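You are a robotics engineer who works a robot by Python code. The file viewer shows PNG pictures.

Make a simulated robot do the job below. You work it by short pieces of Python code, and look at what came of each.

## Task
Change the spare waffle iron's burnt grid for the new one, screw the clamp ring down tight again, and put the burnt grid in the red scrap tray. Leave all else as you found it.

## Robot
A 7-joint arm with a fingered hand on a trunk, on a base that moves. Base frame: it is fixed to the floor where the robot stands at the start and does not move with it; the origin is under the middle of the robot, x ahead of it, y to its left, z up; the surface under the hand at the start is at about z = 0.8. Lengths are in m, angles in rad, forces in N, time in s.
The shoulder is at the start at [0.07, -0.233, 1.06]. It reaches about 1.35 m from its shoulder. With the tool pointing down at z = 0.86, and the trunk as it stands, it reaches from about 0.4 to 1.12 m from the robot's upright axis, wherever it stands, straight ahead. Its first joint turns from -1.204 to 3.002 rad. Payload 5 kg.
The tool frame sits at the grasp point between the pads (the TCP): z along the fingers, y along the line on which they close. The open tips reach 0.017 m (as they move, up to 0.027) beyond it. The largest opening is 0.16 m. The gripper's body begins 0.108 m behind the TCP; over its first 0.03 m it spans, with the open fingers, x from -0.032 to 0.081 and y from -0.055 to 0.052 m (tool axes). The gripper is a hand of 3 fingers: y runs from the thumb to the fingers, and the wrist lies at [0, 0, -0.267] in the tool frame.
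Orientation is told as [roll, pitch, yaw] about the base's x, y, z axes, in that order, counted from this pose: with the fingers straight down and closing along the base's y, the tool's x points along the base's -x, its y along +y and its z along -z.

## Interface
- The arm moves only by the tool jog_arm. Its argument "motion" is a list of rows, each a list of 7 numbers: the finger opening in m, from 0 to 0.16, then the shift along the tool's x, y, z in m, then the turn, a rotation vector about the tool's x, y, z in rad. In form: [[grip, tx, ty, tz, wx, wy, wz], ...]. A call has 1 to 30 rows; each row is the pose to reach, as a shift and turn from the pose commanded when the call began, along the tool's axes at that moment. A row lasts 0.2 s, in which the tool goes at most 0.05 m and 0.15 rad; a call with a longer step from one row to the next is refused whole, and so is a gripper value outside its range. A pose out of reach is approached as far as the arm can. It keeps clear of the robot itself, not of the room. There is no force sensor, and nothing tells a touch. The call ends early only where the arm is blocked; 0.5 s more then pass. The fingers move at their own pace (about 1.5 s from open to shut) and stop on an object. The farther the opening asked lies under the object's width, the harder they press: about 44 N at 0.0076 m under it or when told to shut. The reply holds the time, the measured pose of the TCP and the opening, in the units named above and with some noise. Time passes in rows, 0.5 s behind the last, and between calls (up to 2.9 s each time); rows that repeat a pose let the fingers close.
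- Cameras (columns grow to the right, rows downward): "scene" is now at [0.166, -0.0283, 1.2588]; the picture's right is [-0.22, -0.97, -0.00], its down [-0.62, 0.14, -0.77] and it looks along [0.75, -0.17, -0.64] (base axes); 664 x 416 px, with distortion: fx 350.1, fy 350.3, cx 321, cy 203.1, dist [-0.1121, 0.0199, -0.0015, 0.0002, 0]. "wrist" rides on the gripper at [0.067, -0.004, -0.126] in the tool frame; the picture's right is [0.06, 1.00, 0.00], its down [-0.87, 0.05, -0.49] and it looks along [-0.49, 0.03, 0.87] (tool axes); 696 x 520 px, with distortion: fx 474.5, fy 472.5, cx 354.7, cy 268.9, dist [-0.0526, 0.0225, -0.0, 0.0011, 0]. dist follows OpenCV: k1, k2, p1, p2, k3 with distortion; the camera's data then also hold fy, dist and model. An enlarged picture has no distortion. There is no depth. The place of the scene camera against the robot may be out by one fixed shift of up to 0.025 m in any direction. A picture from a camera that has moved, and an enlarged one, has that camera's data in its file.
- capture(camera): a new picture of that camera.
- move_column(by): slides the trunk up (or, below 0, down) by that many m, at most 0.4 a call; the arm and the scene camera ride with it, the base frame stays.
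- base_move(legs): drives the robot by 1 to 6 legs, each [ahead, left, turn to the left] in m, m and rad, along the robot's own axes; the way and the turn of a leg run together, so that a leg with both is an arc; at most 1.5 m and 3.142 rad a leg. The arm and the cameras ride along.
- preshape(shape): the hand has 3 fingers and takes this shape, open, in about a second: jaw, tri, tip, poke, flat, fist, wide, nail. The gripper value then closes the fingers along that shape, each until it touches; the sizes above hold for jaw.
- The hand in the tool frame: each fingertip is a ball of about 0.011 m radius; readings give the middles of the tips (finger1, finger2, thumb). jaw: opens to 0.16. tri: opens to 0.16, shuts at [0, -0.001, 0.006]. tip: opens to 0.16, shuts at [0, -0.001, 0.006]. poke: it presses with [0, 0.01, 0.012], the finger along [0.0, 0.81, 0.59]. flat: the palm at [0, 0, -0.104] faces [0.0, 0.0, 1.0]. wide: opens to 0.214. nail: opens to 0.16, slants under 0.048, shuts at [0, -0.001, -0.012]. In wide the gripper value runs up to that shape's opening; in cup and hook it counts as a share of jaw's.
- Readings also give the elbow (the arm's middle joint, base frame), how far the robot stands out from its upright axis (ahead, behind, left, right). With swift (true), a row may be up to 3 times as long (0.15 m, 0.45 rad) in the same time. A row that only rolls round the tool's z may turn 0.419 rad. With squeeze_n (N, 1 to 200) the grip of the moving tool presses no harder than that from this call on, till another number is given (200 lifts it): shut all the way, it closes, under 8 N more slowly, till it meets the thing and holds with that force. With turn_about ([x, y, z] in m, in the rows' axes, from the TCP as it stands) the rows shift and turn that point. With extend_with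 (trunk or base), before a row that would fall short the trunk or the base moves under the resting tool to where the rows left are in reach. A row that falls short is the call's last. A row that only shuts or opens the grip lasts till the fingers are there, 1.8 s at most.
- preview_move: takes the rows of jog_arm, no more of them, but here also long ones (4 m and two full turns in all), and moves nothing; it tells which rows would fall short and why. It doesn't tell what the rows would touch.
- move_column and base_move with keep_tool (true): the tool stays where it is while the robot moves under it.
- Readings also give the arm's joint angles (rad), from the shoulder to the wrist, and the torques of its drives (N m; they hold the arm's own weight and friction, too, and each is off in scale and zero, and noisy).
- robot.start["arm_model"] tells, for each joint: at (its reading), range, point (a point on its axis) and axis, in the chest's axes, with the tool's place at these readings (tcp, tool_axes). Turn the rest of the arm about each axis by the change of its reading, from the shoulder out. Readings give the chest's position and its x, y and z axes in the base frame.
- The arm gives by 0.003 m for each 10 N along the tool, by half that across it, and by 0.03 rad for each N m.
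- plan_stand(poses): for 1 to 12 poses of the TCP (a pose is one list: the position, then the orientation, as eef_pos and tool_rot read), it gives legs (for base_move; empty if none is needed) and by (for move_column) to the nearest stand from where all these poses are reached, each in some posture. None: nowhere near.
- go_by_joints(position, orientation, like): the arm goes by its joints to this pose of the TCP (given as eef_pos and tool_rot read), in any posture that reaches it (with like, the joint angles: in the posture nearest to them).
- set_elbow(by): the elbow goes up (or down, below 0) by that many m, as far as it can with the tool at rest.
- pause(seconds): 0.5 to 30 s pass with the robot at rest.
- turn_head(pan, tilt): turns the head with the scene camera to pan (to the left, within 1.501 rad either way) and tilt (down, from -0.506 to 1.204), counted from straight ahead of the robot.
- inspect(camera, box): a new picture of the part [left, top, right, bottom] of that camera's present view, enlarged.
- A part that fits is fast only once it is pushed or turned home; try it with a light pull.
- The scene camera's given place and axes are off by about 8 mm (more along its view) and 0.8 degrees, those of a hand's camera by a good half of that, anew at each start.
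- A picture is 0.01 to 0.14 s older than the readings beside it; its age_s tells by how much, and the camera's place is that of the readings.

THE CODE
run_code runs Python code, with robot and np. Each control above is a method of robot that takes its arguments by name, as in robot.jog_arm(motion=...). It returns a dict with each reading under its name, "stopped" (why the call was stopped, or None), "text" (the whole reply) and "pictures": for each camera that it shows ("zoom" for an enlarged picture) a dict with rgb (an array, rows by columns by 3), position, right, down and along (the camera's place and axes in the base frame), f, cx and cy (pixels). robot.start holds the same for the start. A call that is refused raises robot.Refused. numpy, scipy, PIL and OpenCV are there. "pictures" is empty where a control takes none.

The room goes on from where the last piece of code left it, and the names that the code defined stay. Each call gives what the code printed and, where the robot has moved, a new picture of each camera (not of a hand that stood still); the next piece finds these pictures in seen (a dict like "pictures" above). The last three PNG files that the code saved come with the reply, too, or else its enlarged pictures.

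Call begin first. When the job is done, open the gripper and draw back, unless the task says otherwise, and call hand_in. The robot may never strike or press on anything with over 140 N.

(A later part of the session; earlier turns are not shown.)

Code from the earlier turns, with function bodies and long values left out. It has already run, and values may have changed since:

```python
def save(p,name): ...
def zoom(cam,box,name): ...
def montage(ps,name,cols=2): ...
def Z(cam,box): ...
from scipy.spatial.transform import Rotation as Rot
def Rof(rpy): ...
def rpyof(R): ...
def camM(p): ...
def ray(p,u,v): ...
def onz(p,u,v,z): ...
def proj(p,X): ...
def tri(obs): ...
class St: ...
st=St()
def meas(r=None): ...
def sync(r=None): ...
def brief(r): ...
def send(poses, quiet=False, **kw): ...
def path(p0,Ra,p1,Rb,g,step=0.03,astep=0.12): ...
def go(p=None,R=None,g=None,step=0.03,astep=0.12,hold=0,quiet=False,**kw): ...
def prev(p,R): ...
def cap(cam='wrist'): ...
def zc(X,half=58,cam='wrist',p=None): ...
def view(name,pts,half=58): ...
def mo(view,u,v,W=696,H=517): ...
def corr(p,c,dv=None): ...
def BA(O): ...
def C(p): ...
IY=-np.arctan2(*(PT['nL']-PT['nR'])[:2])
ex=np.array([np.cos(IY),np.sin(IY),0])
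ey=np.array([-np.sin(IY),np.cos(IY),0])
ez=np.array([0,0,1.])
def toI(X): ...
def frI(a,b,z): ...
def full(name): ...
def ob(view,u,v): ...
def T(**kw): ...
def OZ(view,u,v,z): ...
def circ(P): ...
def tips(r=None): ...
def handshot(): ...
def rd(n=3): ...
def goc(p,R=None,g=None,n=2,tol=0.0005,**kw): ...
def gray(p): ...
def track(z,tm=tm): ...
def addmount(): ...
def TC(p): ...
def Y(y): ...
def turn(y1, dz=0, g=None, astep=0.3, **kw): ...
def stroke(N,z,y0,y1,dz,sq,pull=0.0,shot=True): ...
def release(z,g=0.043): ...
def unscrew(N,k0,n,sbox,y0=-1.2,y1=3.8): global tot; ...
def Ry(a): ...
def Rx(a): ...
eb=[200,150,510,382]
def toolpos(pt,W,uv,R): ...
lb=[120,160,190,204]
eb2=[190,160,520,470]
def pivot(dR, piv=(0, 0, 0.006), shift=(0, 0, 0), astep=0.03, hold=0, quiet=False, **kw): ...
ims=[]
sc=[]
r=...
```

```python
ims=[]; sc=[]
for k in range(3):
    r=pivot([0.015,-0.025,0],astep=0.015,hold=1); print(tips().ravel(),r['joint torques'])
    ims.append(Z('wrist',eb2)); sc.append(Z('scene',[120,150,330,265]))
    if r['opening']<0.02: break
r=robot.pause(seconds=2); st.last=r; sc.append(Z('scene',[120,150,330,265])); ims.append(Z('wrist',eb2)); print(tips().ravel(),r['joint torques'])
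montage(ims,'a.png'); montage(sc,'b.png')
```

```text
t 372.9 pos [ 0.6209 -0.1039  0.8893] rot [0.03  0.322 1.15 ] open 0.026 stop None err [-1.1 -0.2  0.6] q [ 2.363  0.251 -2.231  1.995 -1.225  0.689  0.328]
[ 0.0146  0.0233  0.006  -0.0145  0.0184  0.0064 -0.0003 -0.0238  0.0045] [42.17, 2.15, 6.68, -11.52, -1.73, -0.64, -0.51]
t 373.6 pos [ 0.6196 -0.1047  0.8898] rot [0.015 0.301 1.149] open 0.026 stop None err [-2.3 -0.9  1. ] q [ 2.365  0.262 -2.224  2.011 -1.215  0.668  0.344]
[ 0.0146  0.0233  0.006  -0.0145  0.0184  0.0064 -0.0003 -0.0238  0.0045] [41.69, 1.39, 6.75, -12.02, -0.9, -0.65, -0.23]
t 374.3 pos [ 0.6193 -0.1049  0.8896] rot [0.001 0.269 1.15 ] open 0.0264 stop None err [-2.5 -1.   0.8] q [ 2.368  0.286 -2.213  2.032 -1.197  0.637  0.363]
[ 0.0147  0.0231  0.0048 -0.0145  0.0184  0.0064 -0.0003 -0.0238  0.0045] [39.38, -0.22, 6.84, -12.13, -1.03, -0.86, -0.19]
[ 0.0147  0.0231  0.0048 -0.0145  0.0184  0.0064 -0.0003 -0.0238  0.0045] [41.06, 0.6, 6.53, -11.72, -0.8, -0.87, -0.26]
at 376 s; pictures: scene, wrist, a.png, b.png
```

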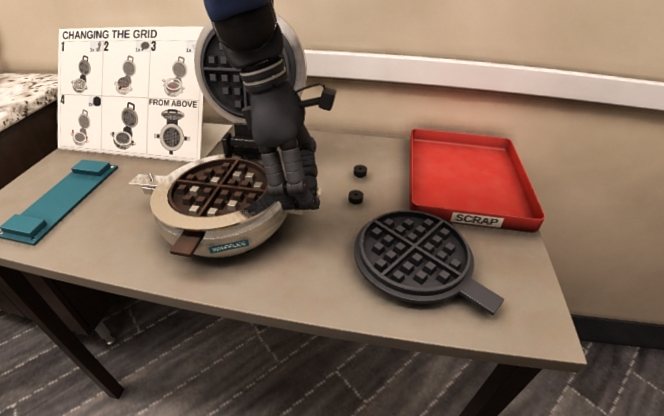

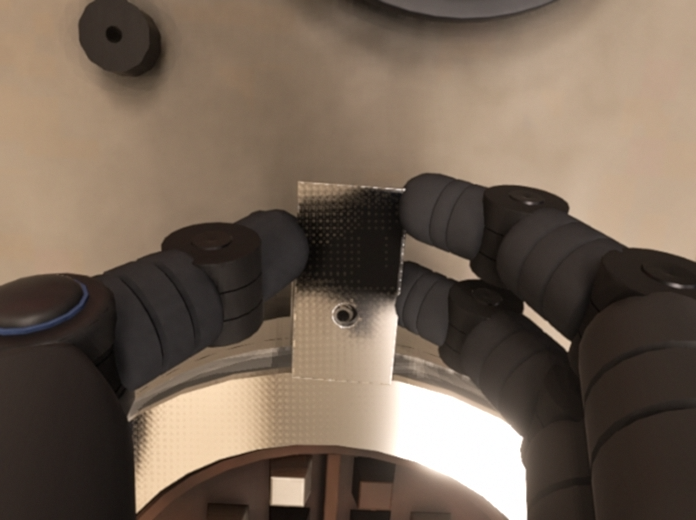

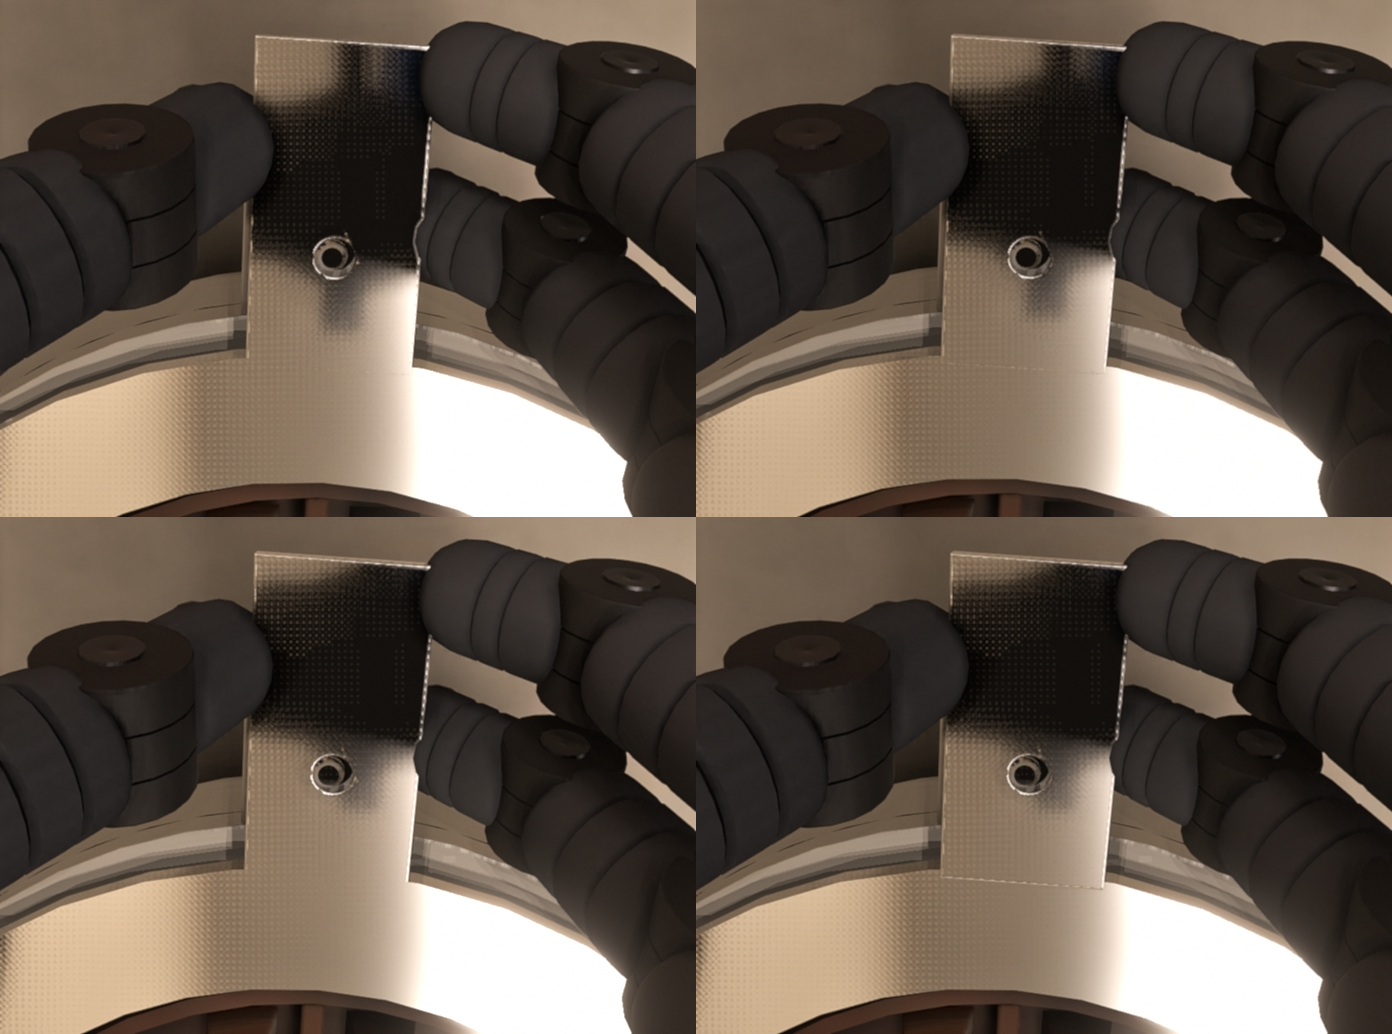

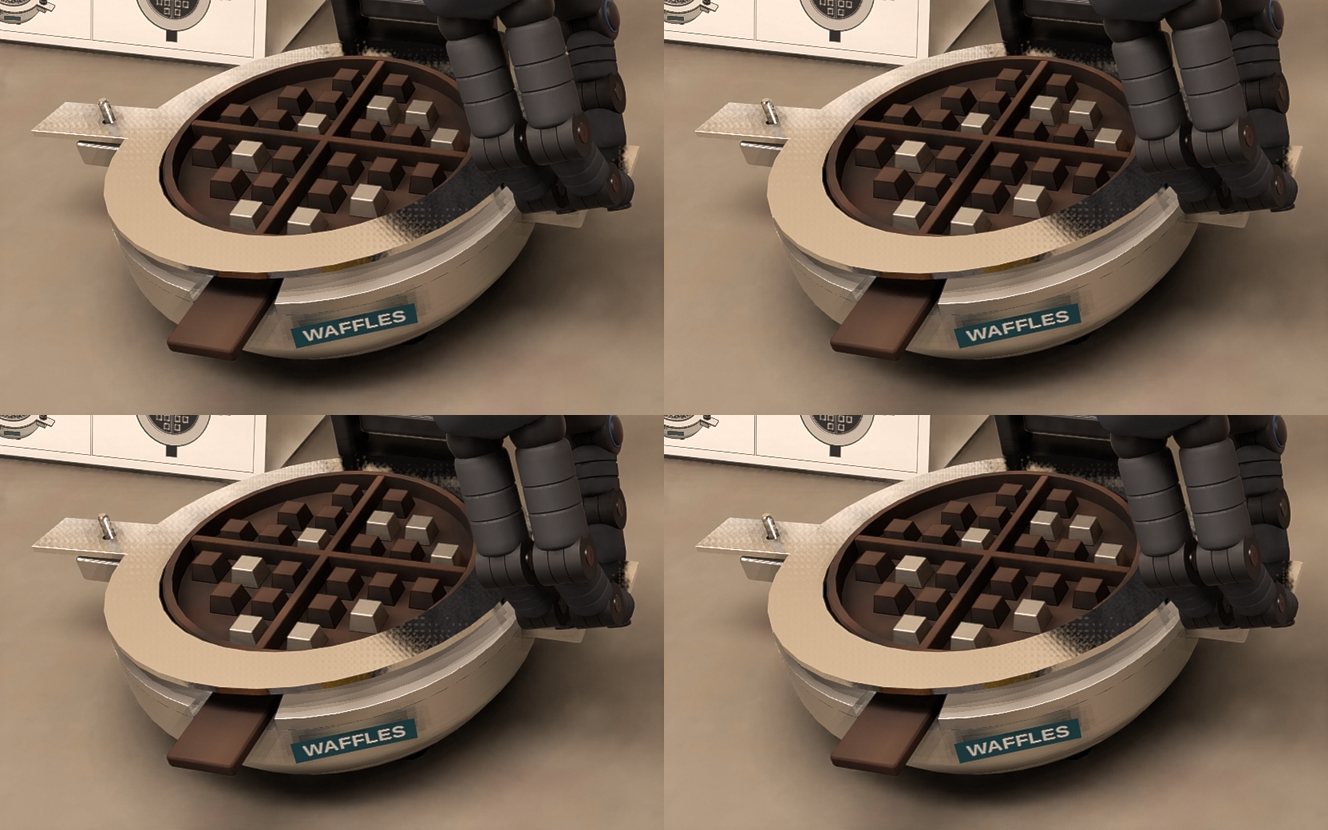

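```python
r=go(g=0.0,squeeze_n=10,hold=2,quiet=True)
Rg=Y(IY+np.pi/2)@Ry(0.05)@Rx(-0.02)
r=pivot(Rot.from_matrix(st.R.T@Rg).as_rotvec(),shift=(0,0,-0.003)); print(tips().ravel(),r['joint torques'])
a=Z('wrist',eb2); s1=Z('scene',[120,150,330,265])
r=go(frI(0.0005,-0.155,0.880),step=0.002); print(tips().ravel(),r['joint torques'])
b=Z('wrist',eb2)
r=go(g=0.048); c=Z('wrist',eb2)
montage([a,b,c,s1,Z('scene',[120,150,330,265])],'a.png')
```

```text
t 379.5 pos [ 0.6198 -0.1051  0.8829] rot [0.024 0.049 1.141] open 0.0272 stop None err [-1.6  0.  -3.1] q [ 2.36   0.459 -2.175  2.119 -1.077  0.524  0.417]
[ 0.0151  0.0215  0.0065 -0.0154  0.0222  0.0063  0.0003 -0.0269  0.0048] [42.34, -2.43, 10.39, -10.78, -0.79, 0.0, -0.23]
t 380.8 pos [ 0.6199 -0.1056  0.8806] rot [0.025 0.045 1.144] open 0.0272 stop None err [-1.3  0.1  0.6] q [ 2.354  0.463 -2.175  2.121 -1.073  0.52   0.417]
[ 0.0151  0.0215  0.0065 -0.0154  0.0222  0.0063  0.0003 -0.0269  0.0048] [39.6, -2.52, 8.16, -11.56, -1.1, -0.58, -0.13]
t 381.9 pos [ 0.62   -0.1054  0.8805] rot [0.023 0.047 1.145] open 0.048 stop None err [-1.2  0.3  0.5] q [ 2.353  0.459 -2.175  2.121 -1.075  0.517  0.417]
at 382 s; pictures: scene, wrist, a.png
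```

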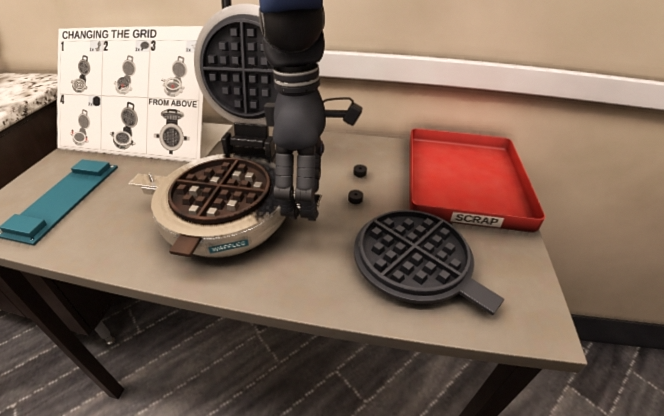

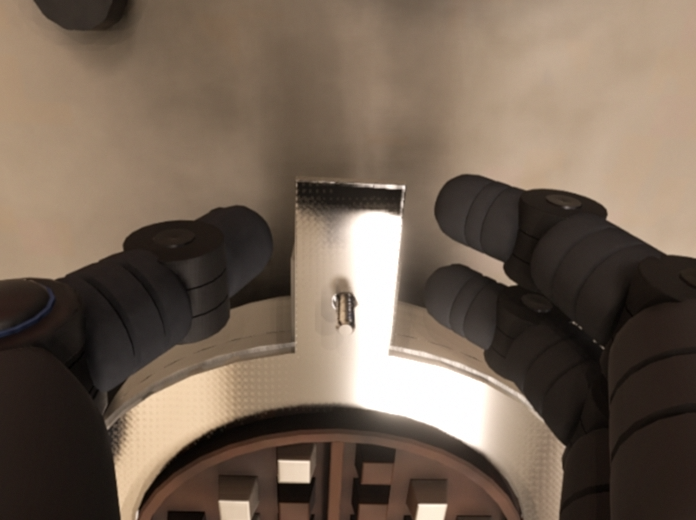

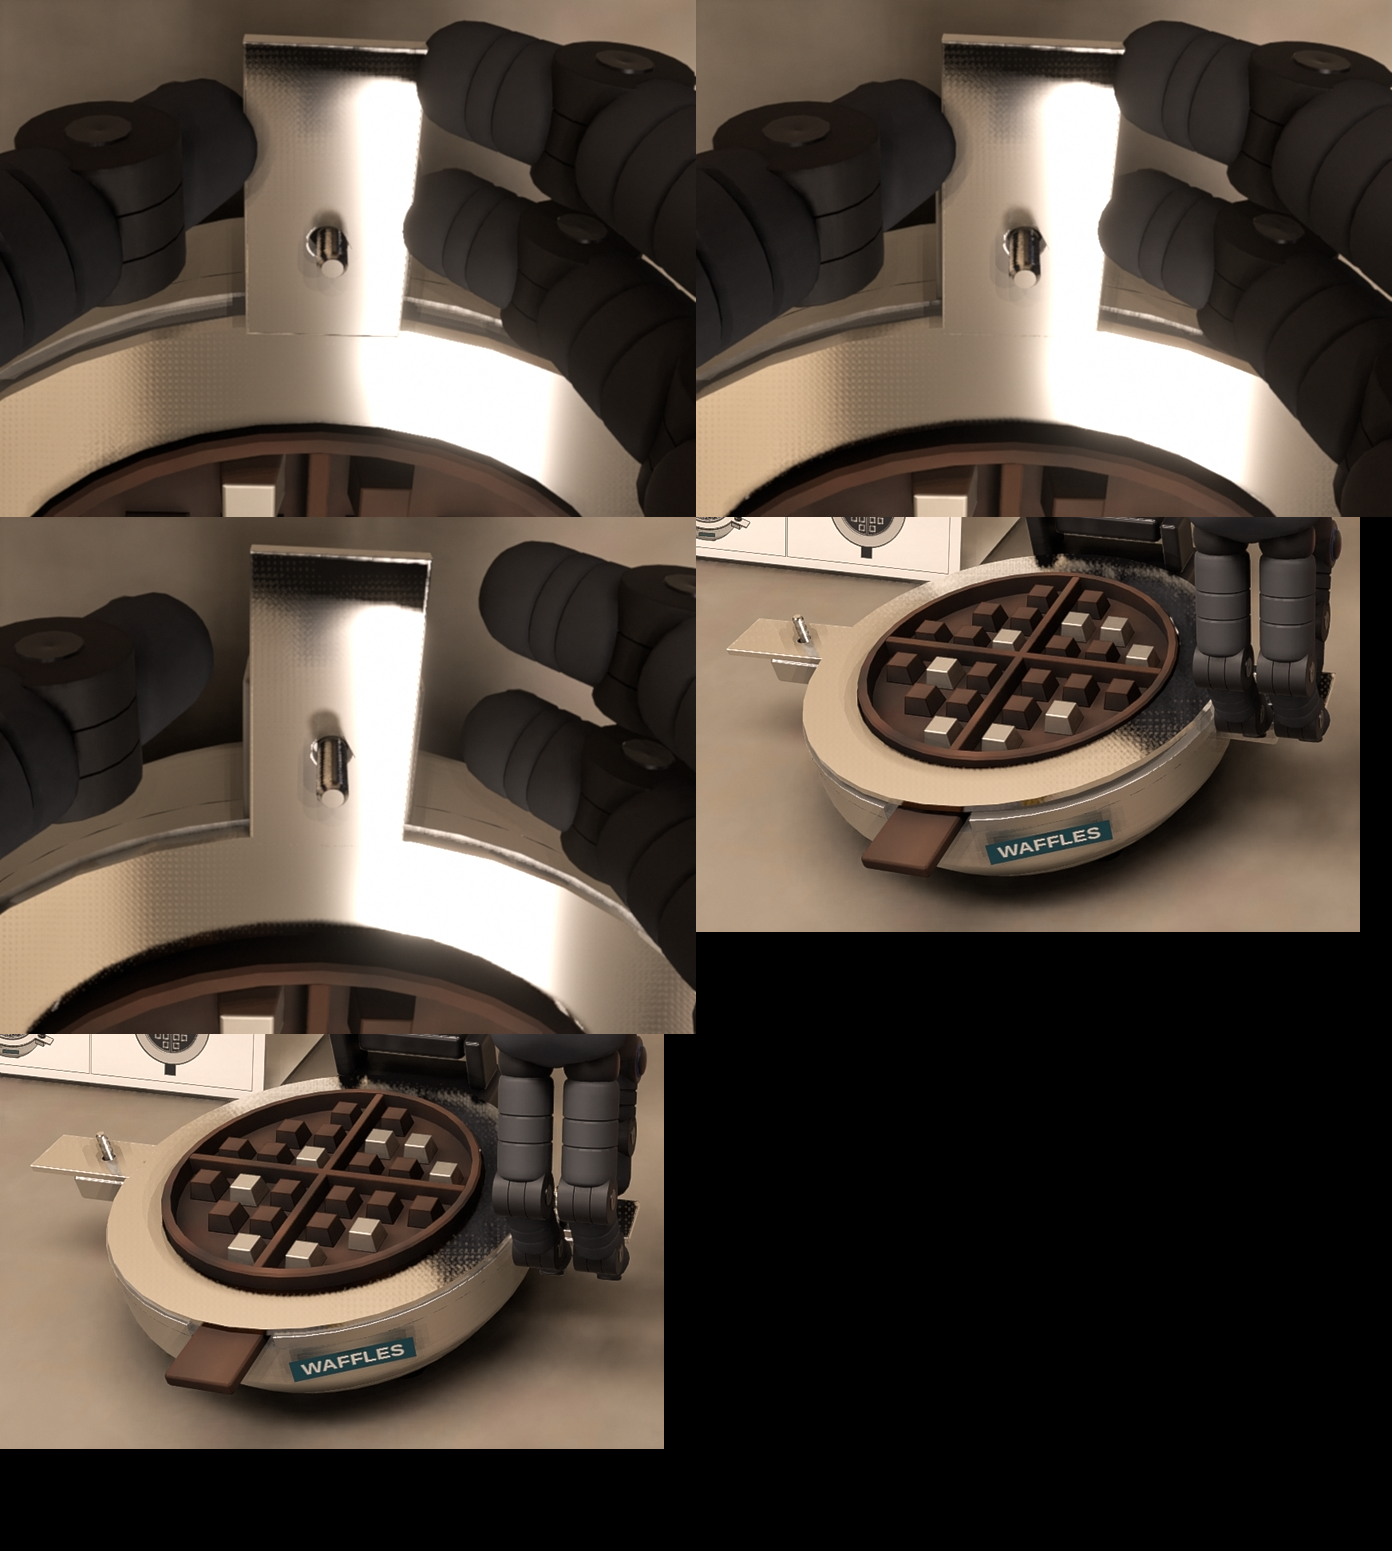

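```python
go(frI(0,-0.155,0.95),step=0.015,quiet=True)
Rg=Y(IY+np.pi/2)@Ry(-0.05)@Rx(-0.03)
go(frI(0.001,0.155,0.95),Rg,g=0.048,quiet=True)
go(frI(0.001,0.155,0.895),step=0.015,quiet=True)
r=go(frI(0.001,0.155,0.879),step=0.004,hold=2); print(toI(r['eef_pos']))
eb3=[200,110,510,342]
a=Z('wrist',eb3)
W=np.array([frI(0.016,0.176,0.8755),frI(-0.016,0.176,0.8755),frI(0,0.136,0.8755),frI(0,0.136,0.8915)])
print(proj(C(a),W))
montage([a,Z('scene',[100,140,200,210])],'a.png')
```

```text
t 388.6 pos [0.7486 0.1765 0.8798] rot [ 0.03  -0.05   1.144] open 0.0484 stop None err [-1.4  0.2  0.8] q [ 2.185  0.026 -2.075  1.583 -1.007  0.609  0.45 ]
[-0.0003  0.1546  0.8798]
[[233.9493 445.2346]
 [447.8889 452.1135]
 [359.8869 201.6888]
 [365.1766 258.5325]]
at 389 s; pictures: scene, wrist, a.png
```

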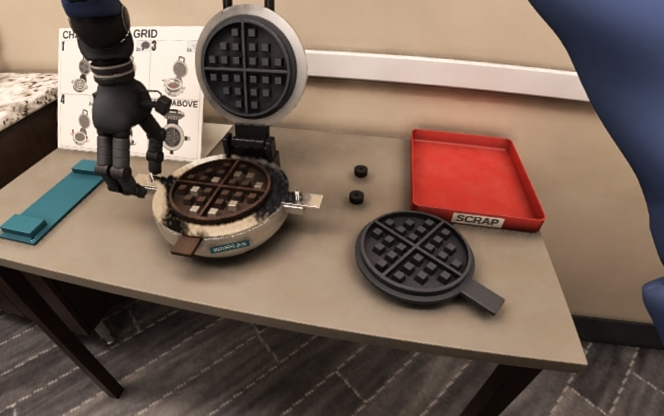

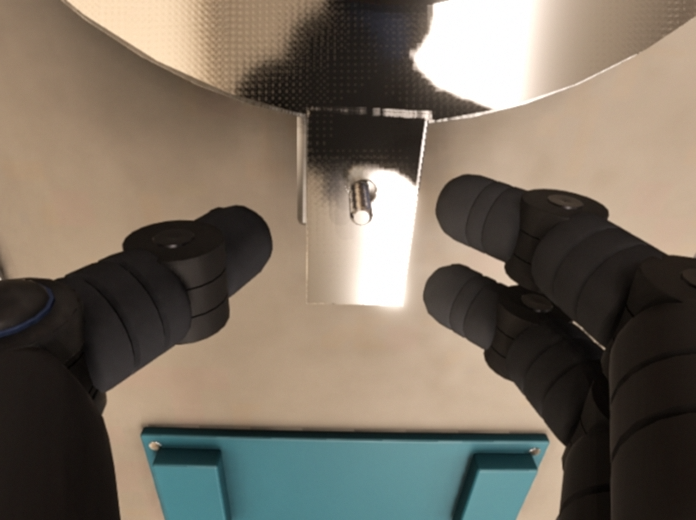

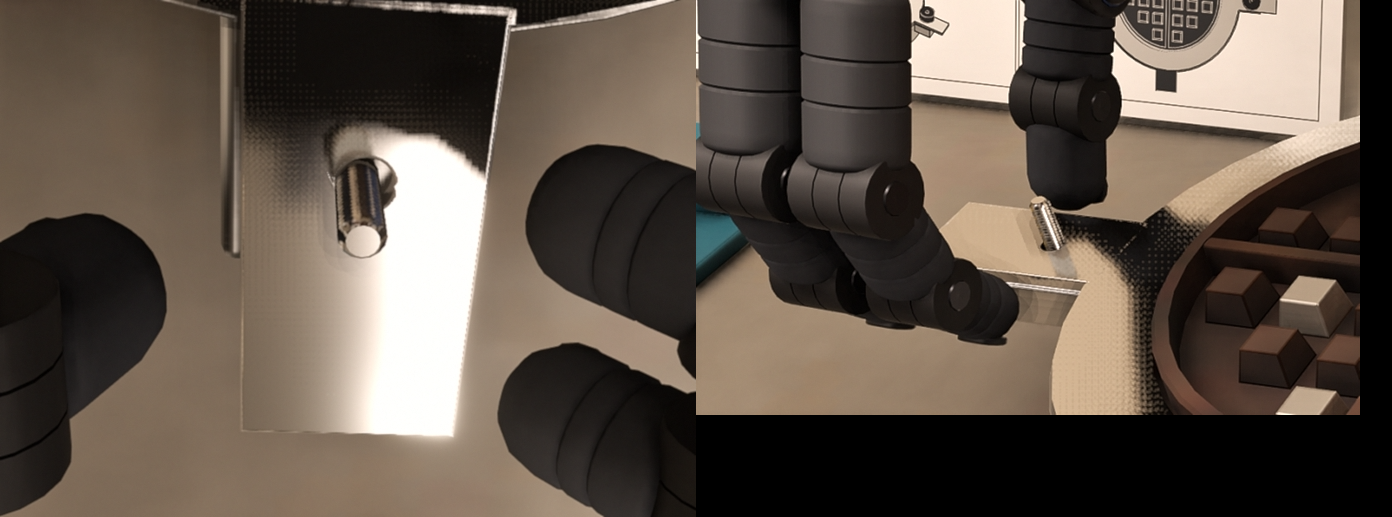

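```python
r=go(frI(0.0,0.1535,0.877),step=0.002,hold=2); print(toI(r['eef_pos']))
r=go(g=0.0,squeeze_n=8); print(toI(r['eef_pos']),tips().ravel(),r['joint torques'])
ims=[Z('wrist',eb3)]
r=pivot([0,0.02,0],shift=(0,0,0.007),hold=1); print(tips().ravel(),r['joint torques']); ims.append(Z('wrist',eb3))
if r['opening']>0.022:
    r=go(g=0.0,squeeze_n=14,hold=2,quiet=True)
    r=pivot([0,0.025,0],shift=0.008*ez-0.0004*ey,hold=1); print(tips().ravel(),r['joint torques']); ims.append(Z('wrist',eb3))
montage(ims+[Z('scene',[100,140,330,270])],'a.png')
```

```text
t 389.5 pos [0.7475 0.1745 0.8773] rot [ 0.03  -0.05   1.144] open 0.0484 stop None err [-1.  -0.8  0.3] q [ 2.183  0.03  -2.072  1.595 -1.005  0.602  0.456]
[-0.0005  0.1523  0.8773]
t 390.8 pos [0.7475 0.1746 0.8773] rot [ 0.03  -0.05   1.144] open 0.031 stop None err [-1.  -0.7  0.3] q [ 2.183  0.03  -2.072  1.593 -1.005  0.604  0.456]
[-0.0006  0.1524  0.8773] [ 0.0149  0.027   0.0069 -0.0153  0.0227  0.0065  0.     -0.0305  0.0047] [48.66, 9.6, 8.6, -14.16, -0.58, 0.02, -0.18]
t 391.8 pos [0.7468 0.1748 0.8826] rot [ 0.028 -0.035  1.144] open 0.028 stop None err [-1.7 -0.7 -1.4] q [ 2.194  0.019 -2.075  1.578 -1.021  0.627  0.443]
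[ 0.0155  0.0232  0.0053 -0.0148  0.0211  0.0059  0.0002 -0.0274  0.0051] [50.19, 9.34, 10.0, -12.63, -1.02, 0.16, 0.1]
t 393.6 pos [0.7472 0.1753 0.8911] rot [ 0.033 -0.008  1.144] open 0.0266 stop None err [-1.2  0.1 -0.9] q [ 2.213 -0.007 -2.098  1.553 -1.028  0.674  0.429]
[ 0.015   0.0216  0.0064 -0.0148  0.0211  0.0059 -0.0002 -0.0264  0.004 ] [51.44, 11.38, 7.89, -15.59, -0.88, -0.61, -0.18]
at 394 s; pictures: scene, wrist, a.png
```

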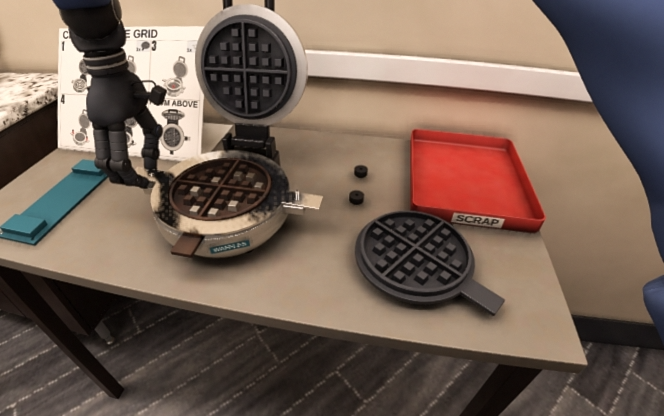

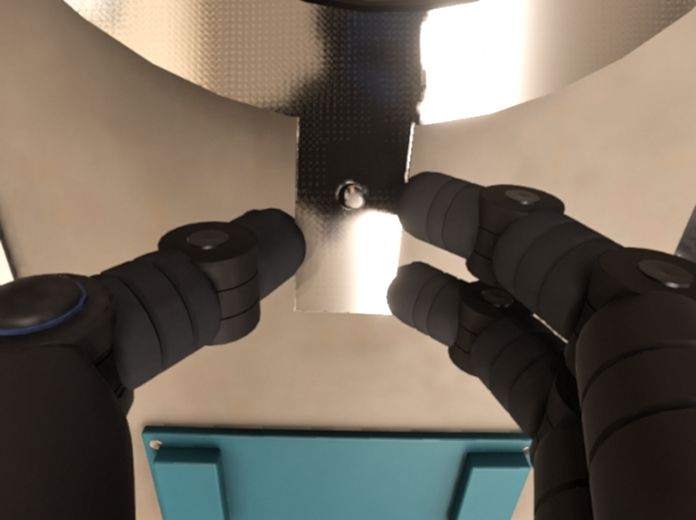

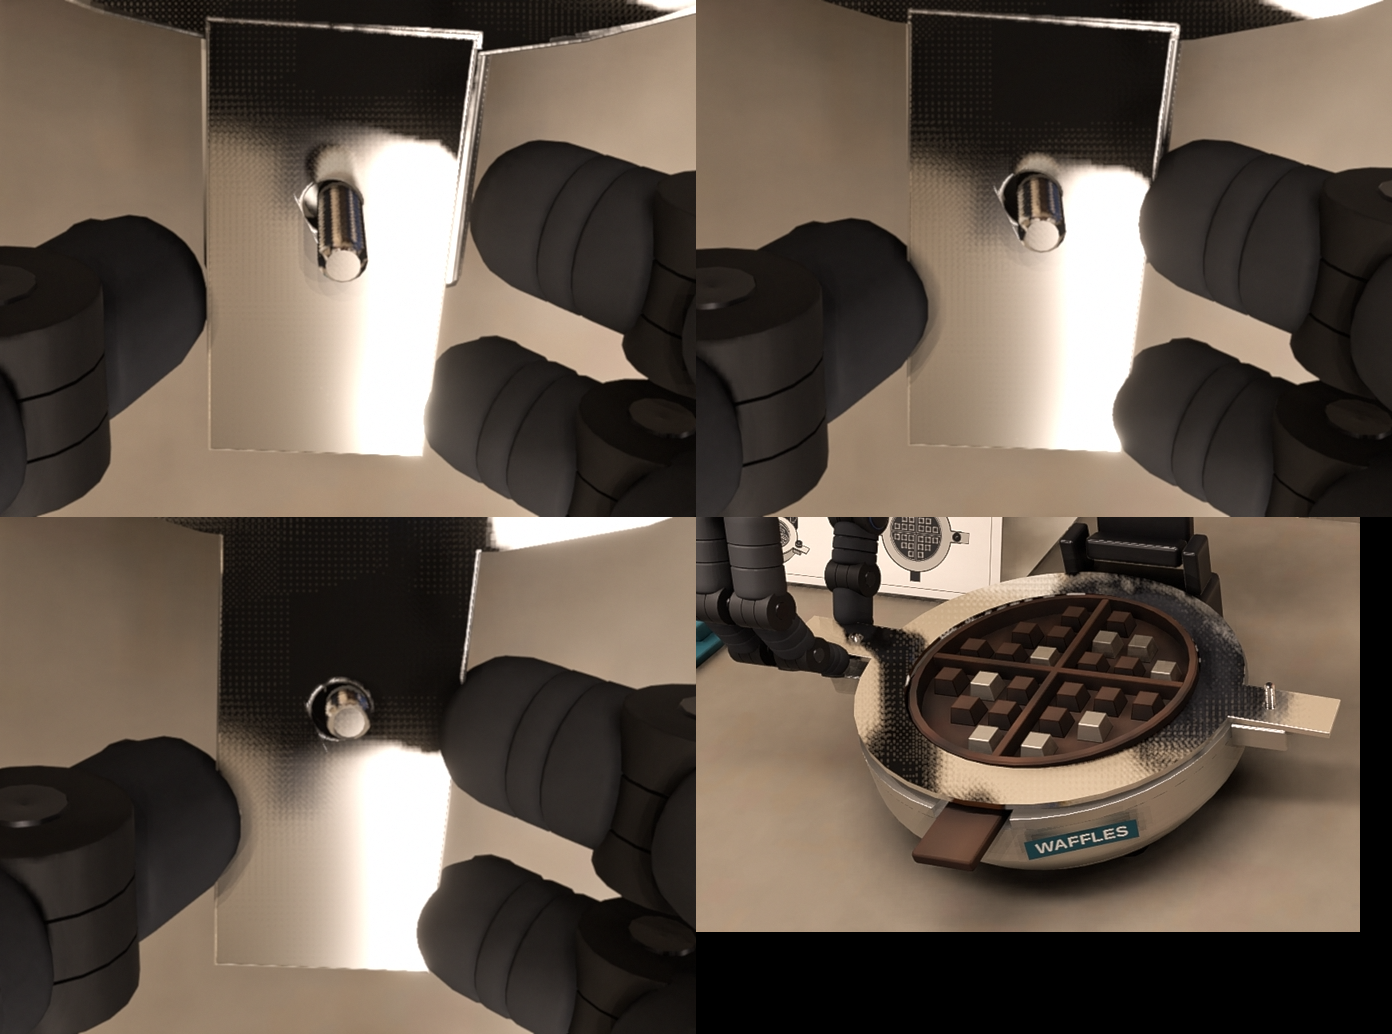

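```python
r=pivot([0,0.035,0],shift=0.012*ez-0.0008*ey-0.0007*ex,hold=1); print(tips().ravel(),r['joint torques'])
montage([Z('wrist',eb3),Z('scene',[100,140,330,270]),Z('scene',[115,150,185,194]),Z('scene',[262,178,332,222])],'a.png')
```

```text
t 394.9 pos [0.746  0.1761 0.9024] rot [0.031 0.027 1.148] open 0.0264 stop None err [-1.5  1.1 -1.6] q [ 2.232 -0.035 -2.108  1.524 -1.058  0.719  0.403]
[ 0.015   0.0216  0.0064 -0.0148  0.0211  0.0059  0.0005 -0.0269  0.0053] [49.47, 10.75, 8.56, -15.49, -0.79, -0.19, -0.16]
at 395 s; pictures: scene, wrist, a.png
```

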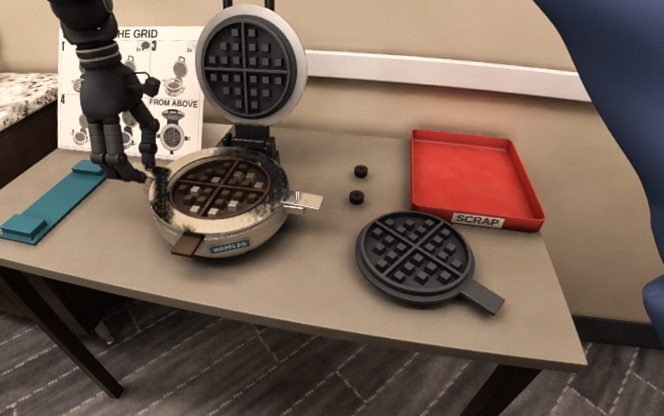

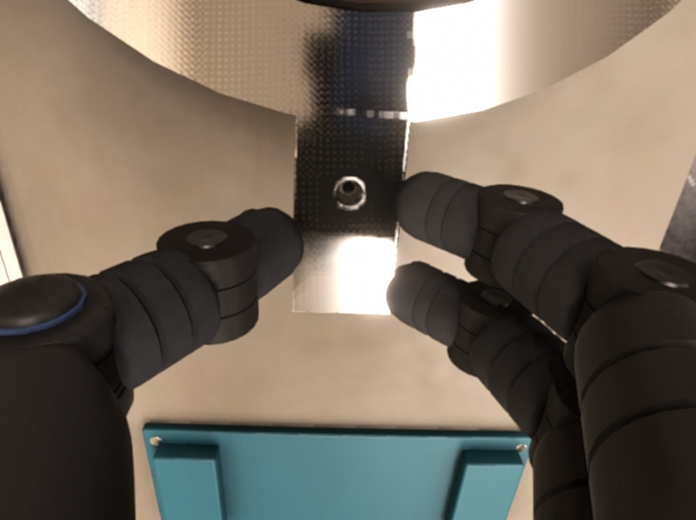

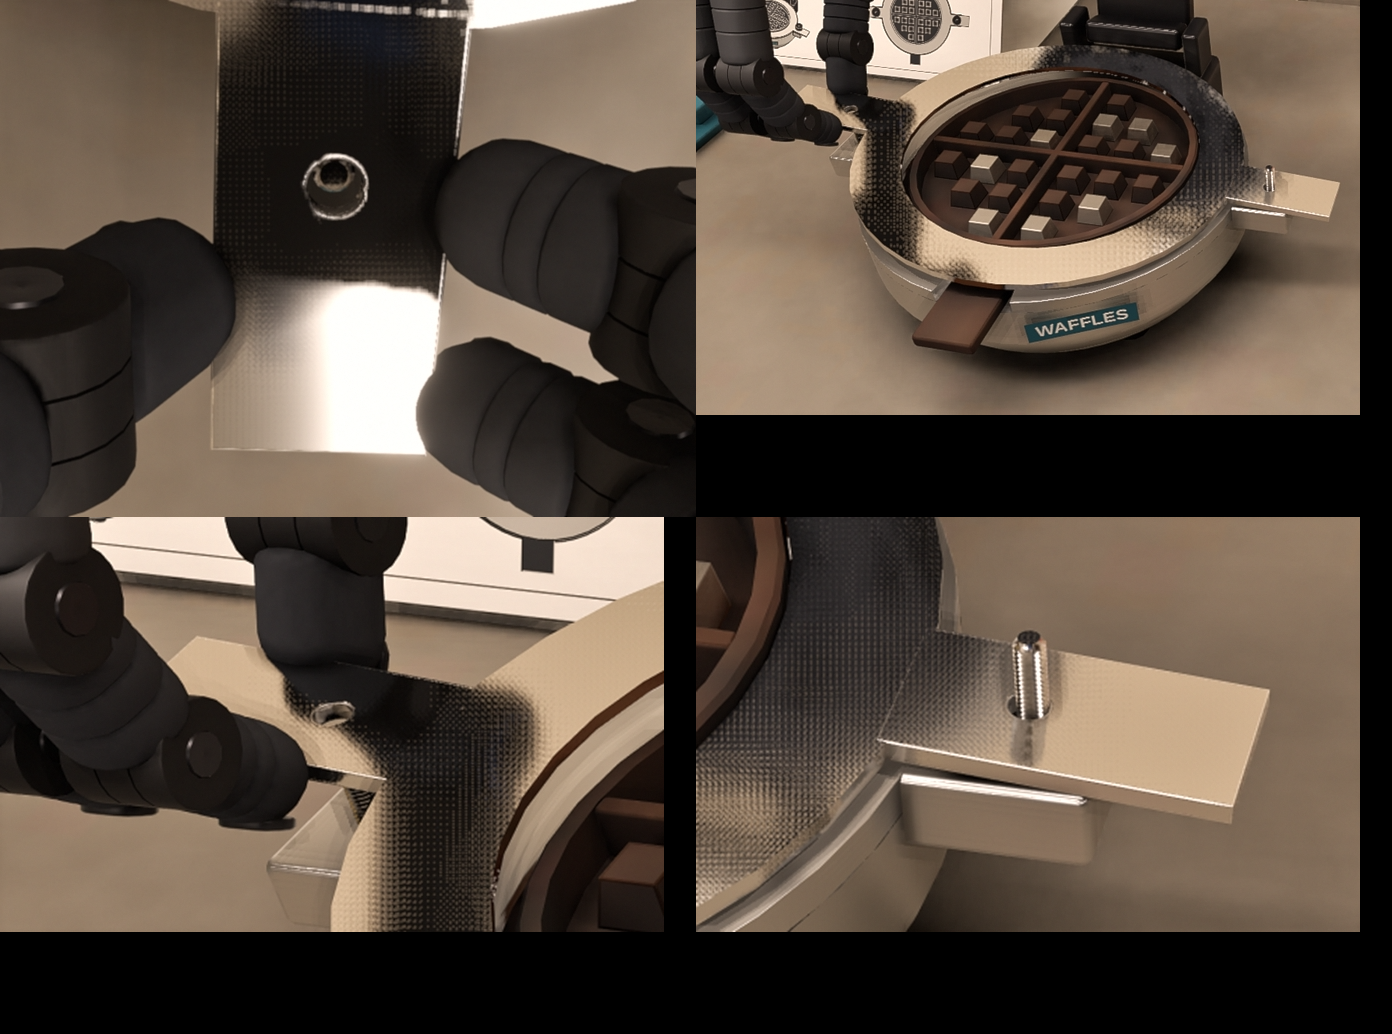

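```python
def wrot(axis,ang,centre,shift=(0,0,0),step=0.003,astep=0.03,hold=0,quiet=False,**kw):
    # rotate the tool about a world axis through centre, plus shift
    axis=np.array(axis,float); centre=np.array(centre,float); shift=np.array(shift,float)
    d=np.linalg.norm(np.cross(axis*ang,st.p-centre)+shift)
    n=int(max(1,np.ceil(abs(ang)/astep),np.ceil(d/step))); P=[]
    for k in range(1,n+1):
        Q=Rot.from_rotvec(axis*ang*k/n).as_matrix(); P.append((centre+Q@(st.p-centre)+shift*k/n,Q@st.R,st.g))
    return send(P+[P[-1]]*hold,quiet=quiet,**kw)
SR=frI(0,-0.136,0.8735); SL=frI(0,0.136,0.8735)
wrot(ex,0.007,SR,hold=0)
wrot(ez,-0.024,SR,hold=1); a=Z('wrist',eb3)
ims=[a]
for k in range(3):
    r=wrot(ex,-0.007,SR,hold=1); print(tips().ravel(),r['joint torques']); ims.append(Z('wrist',eb3))
montage(ims,'a.png'); montage([Z('scene',[100,140,330,270]),Z('scene',[115,150,185,194])],'b.png')
```

```text
t 395.5 pos [0.7467 0.1748 0.9047] rot [0.033 0.017 1.149] open 0.0264 stop None err [-0.7  0.  -1.3] q [ 2.232 -0.024 -2.103  1.529 -1.054  0.716  0.405]
t 396.8 pos [0.7535 0.1729 0.9041] rot [0.029 0.022 1.124] open 0.0267 stop None err [-0.2  1.  -1.9] q [ 2.227 -0.026 -2.108  1.517 -1.061  0.716  0.412]
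t 397.7 pos [0.7535 0.172  0.9031] rot [0.033 0.03  1.126] open 0.0264 stop None err [-0.3 -0.1 -0.9] q [ 2.227 -0.033 -2.112  1.51  -1.065  0.723  0.407]
[ 0.015   0.0216  0.0064 -0.0148  0.0211  0.0059  0.0005 -0.0269  0.0053] [50.92, 10.21, 6.89, -15.31, -0.96, -0.19, -0.17]
t 398.3 pos [0.7524 0.1734 0.9003] rot [0.031 0.039 1.127] open 0.0263 stop None err [-1.5  1.2 -1.7] q [ 2.225 -0.04  -2.115  1.506 -1.07   0.728  0.405]
[ 0.015   0.0216  0.0064 -0.0148  0.0211  0.0059  0.0005 -0.0269  0.0053] [50.46, 11.65, 8.1, -15.2, -0.99, 0.1, -0.26]
t 399.1 pos [0.7524 0.1728 0.901 ] rot [0.032 0.047 1.126] open 0.0274 stop None err [-1.6  0.4  1. ] q [ 2.225 -0.045 -2.119  1.499 -1.075  0.735  0.4  ]
[ 0.015   0.0216  0.0064 -0.0148  0.0211  0.0059  0.     -0.026   0.0035] [48.92, 9.97, 7.77, -13.21, -0.81, -0.2, -0.11]
at 399 s; pictures: scene, wrist, a.png, b.png
```

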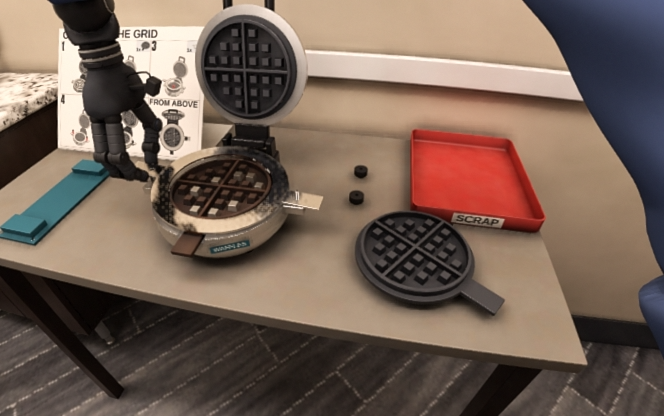

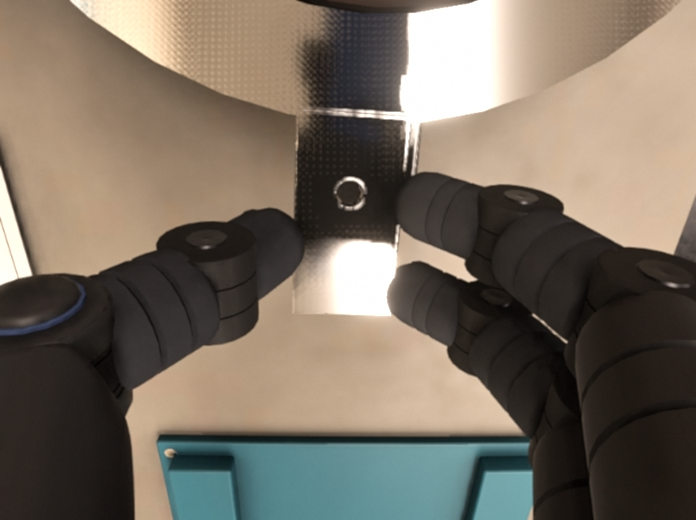

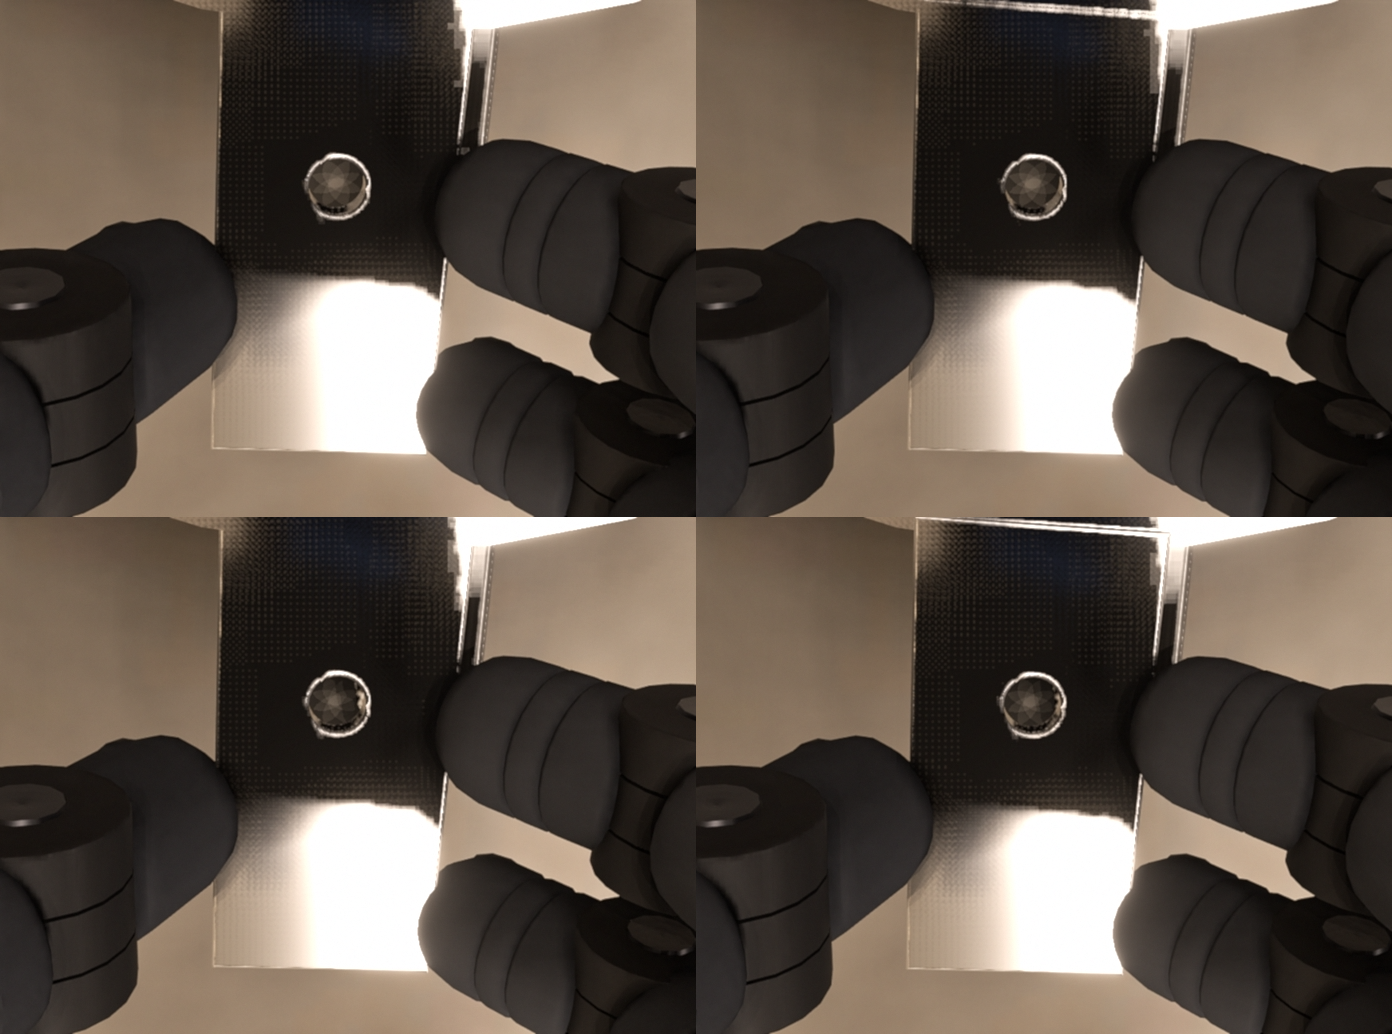

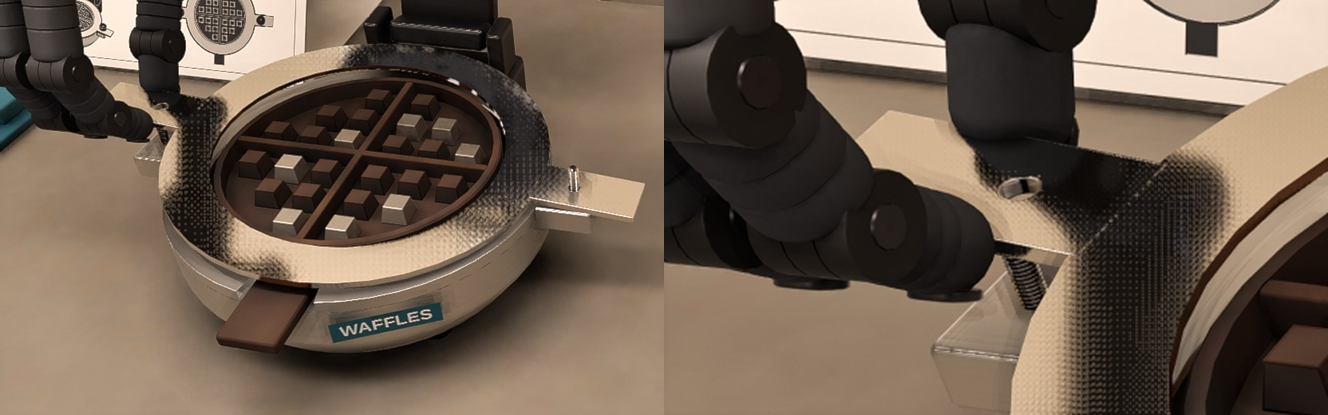

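```python
wrot(ex,0.002,SR,hold=1,quiet=True)
r=go(g=0.05); a=Z('wrist',eb3)
go(st.p+[0,0,0.05],step=0.01)
montage([a,zc(frI(0.003,0.14,0.895),70),Z('scene',[100,140,330,270]),Z('scene',[115,150,185,194])],'a.png')
```

```text
t 401.0 pos [0.7527 0.1723 0.9007] rot [0.031 0.047 1.128] open 0.0495 stop None err [-1.2 -0.1  0.2] q [ 2.225 -0.045 -2.119  1.501 -1.075  0.733  0.4  ]
t 402.4 pos [0.7524 0.1711 0.9505] rot [0.032 0.044 1.128] open 0.0497 stop None err [-1.5 -1.3 -0. ] q [ 2.278 -0.047 -2.108  1.468 -1.115  0.799  0.358]
at 402 s; pictures: scene, wrist, a.png
```

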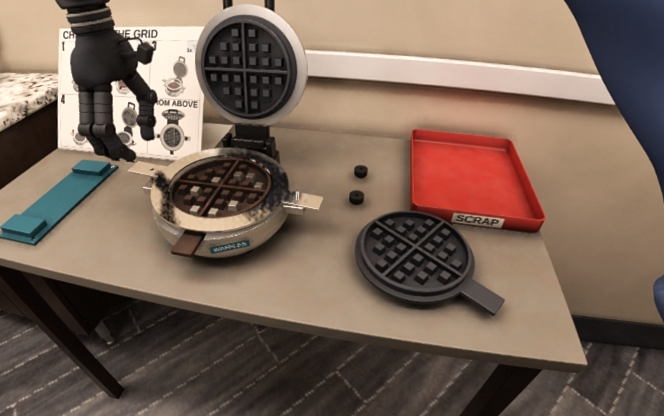

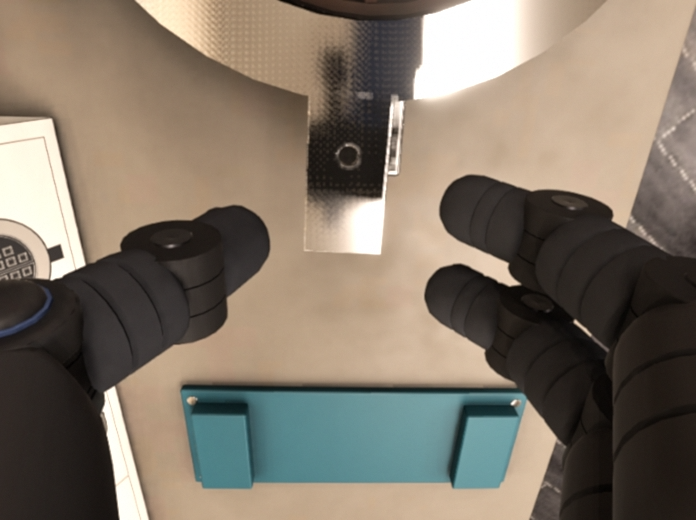

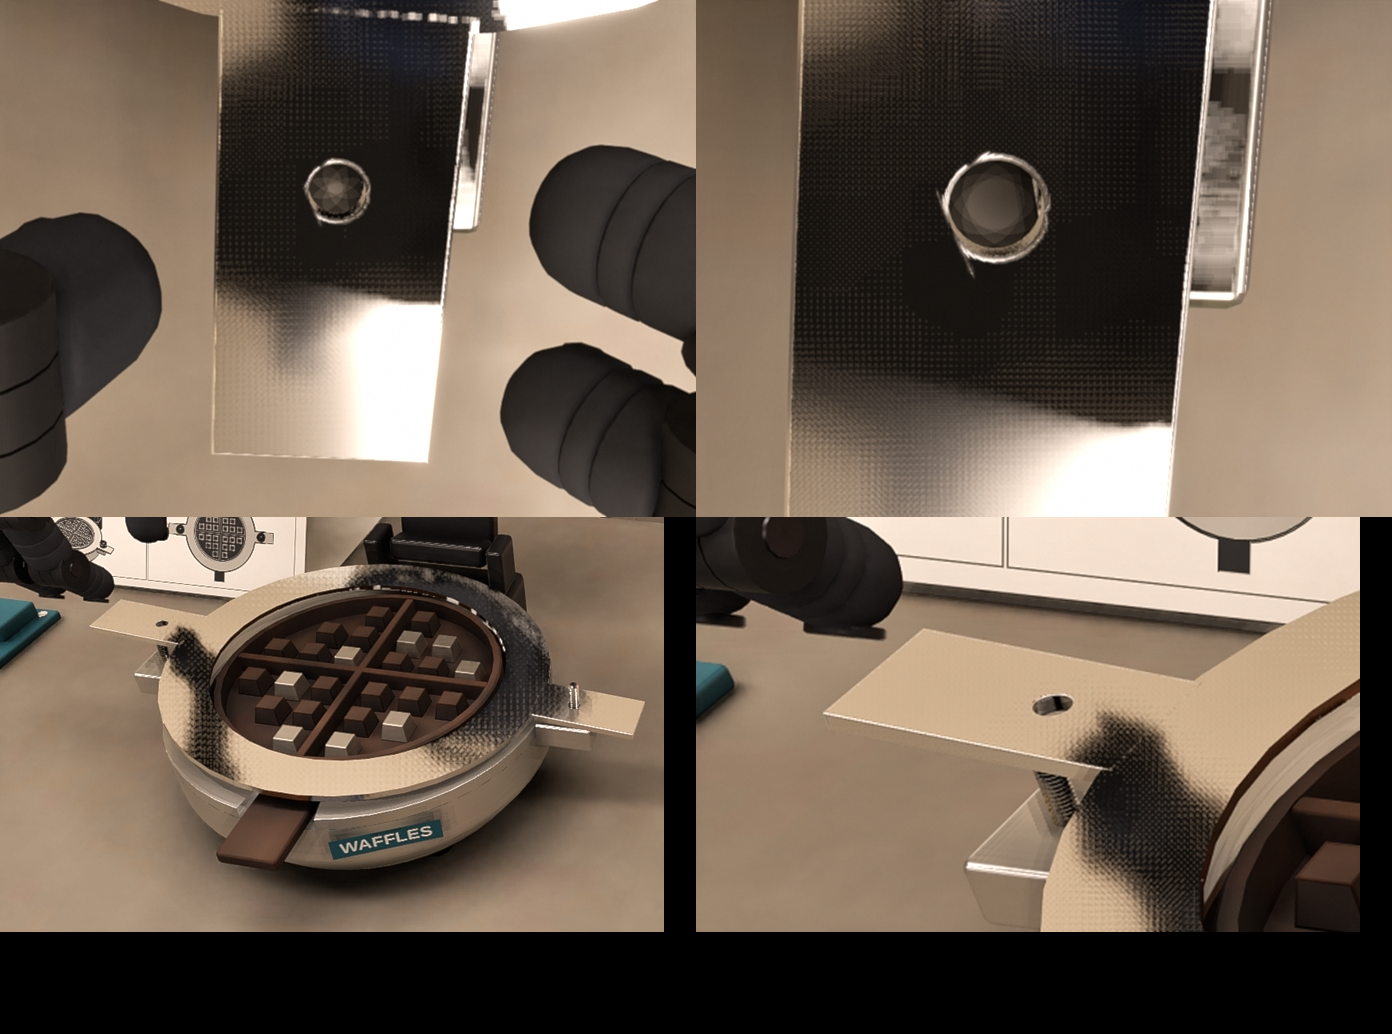

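```python
Rg=Y(IY+np.pi/2-0.02)@Ry(-0.025)@Rx(-0.03)
go(st.p+[0,0,0.01],quiet=True)
go(frI(0.0,-0.154,0.96),Rg,g=0.048,quiet=True)
go(frI(0.0,-0.154,0.895),step=0.015,quiet=True)
r=go(frI(0.0,-0.154,0.8775),step=0.004,hold=2); print(toI(r['eef_pos']))
a=Z('wrist',eb)
W=np.array([frI(0.016,-0.176,0.8735),frI(-0.016,-0.176,0.8735),frI(0,-0.136,0.8765),frI(0,-0.136,0.8915)])
print(proj(C(a),W))
montage([a,Z('scene',[100,140,330,270])],'a.png')
```

```text
t 408.6 pos [ 0.6195 -0.1045  0.8763] rot [ 0.026 -0.023  1.128] open 0.0483 stop None err [-1.7  0.1 -1.2] q [ 2.342  0.515 -2.161  2.149 -1.042  0.473  0.438]
[-0.0016 -0.1546  0.8763]
[[205.855   82.6786]
 [453.6781  90.969 ]
 [320.3565 353.5556]
 [321.1359 418.9584]]
at 409 s; pictures: scene, wrist, a.png
```

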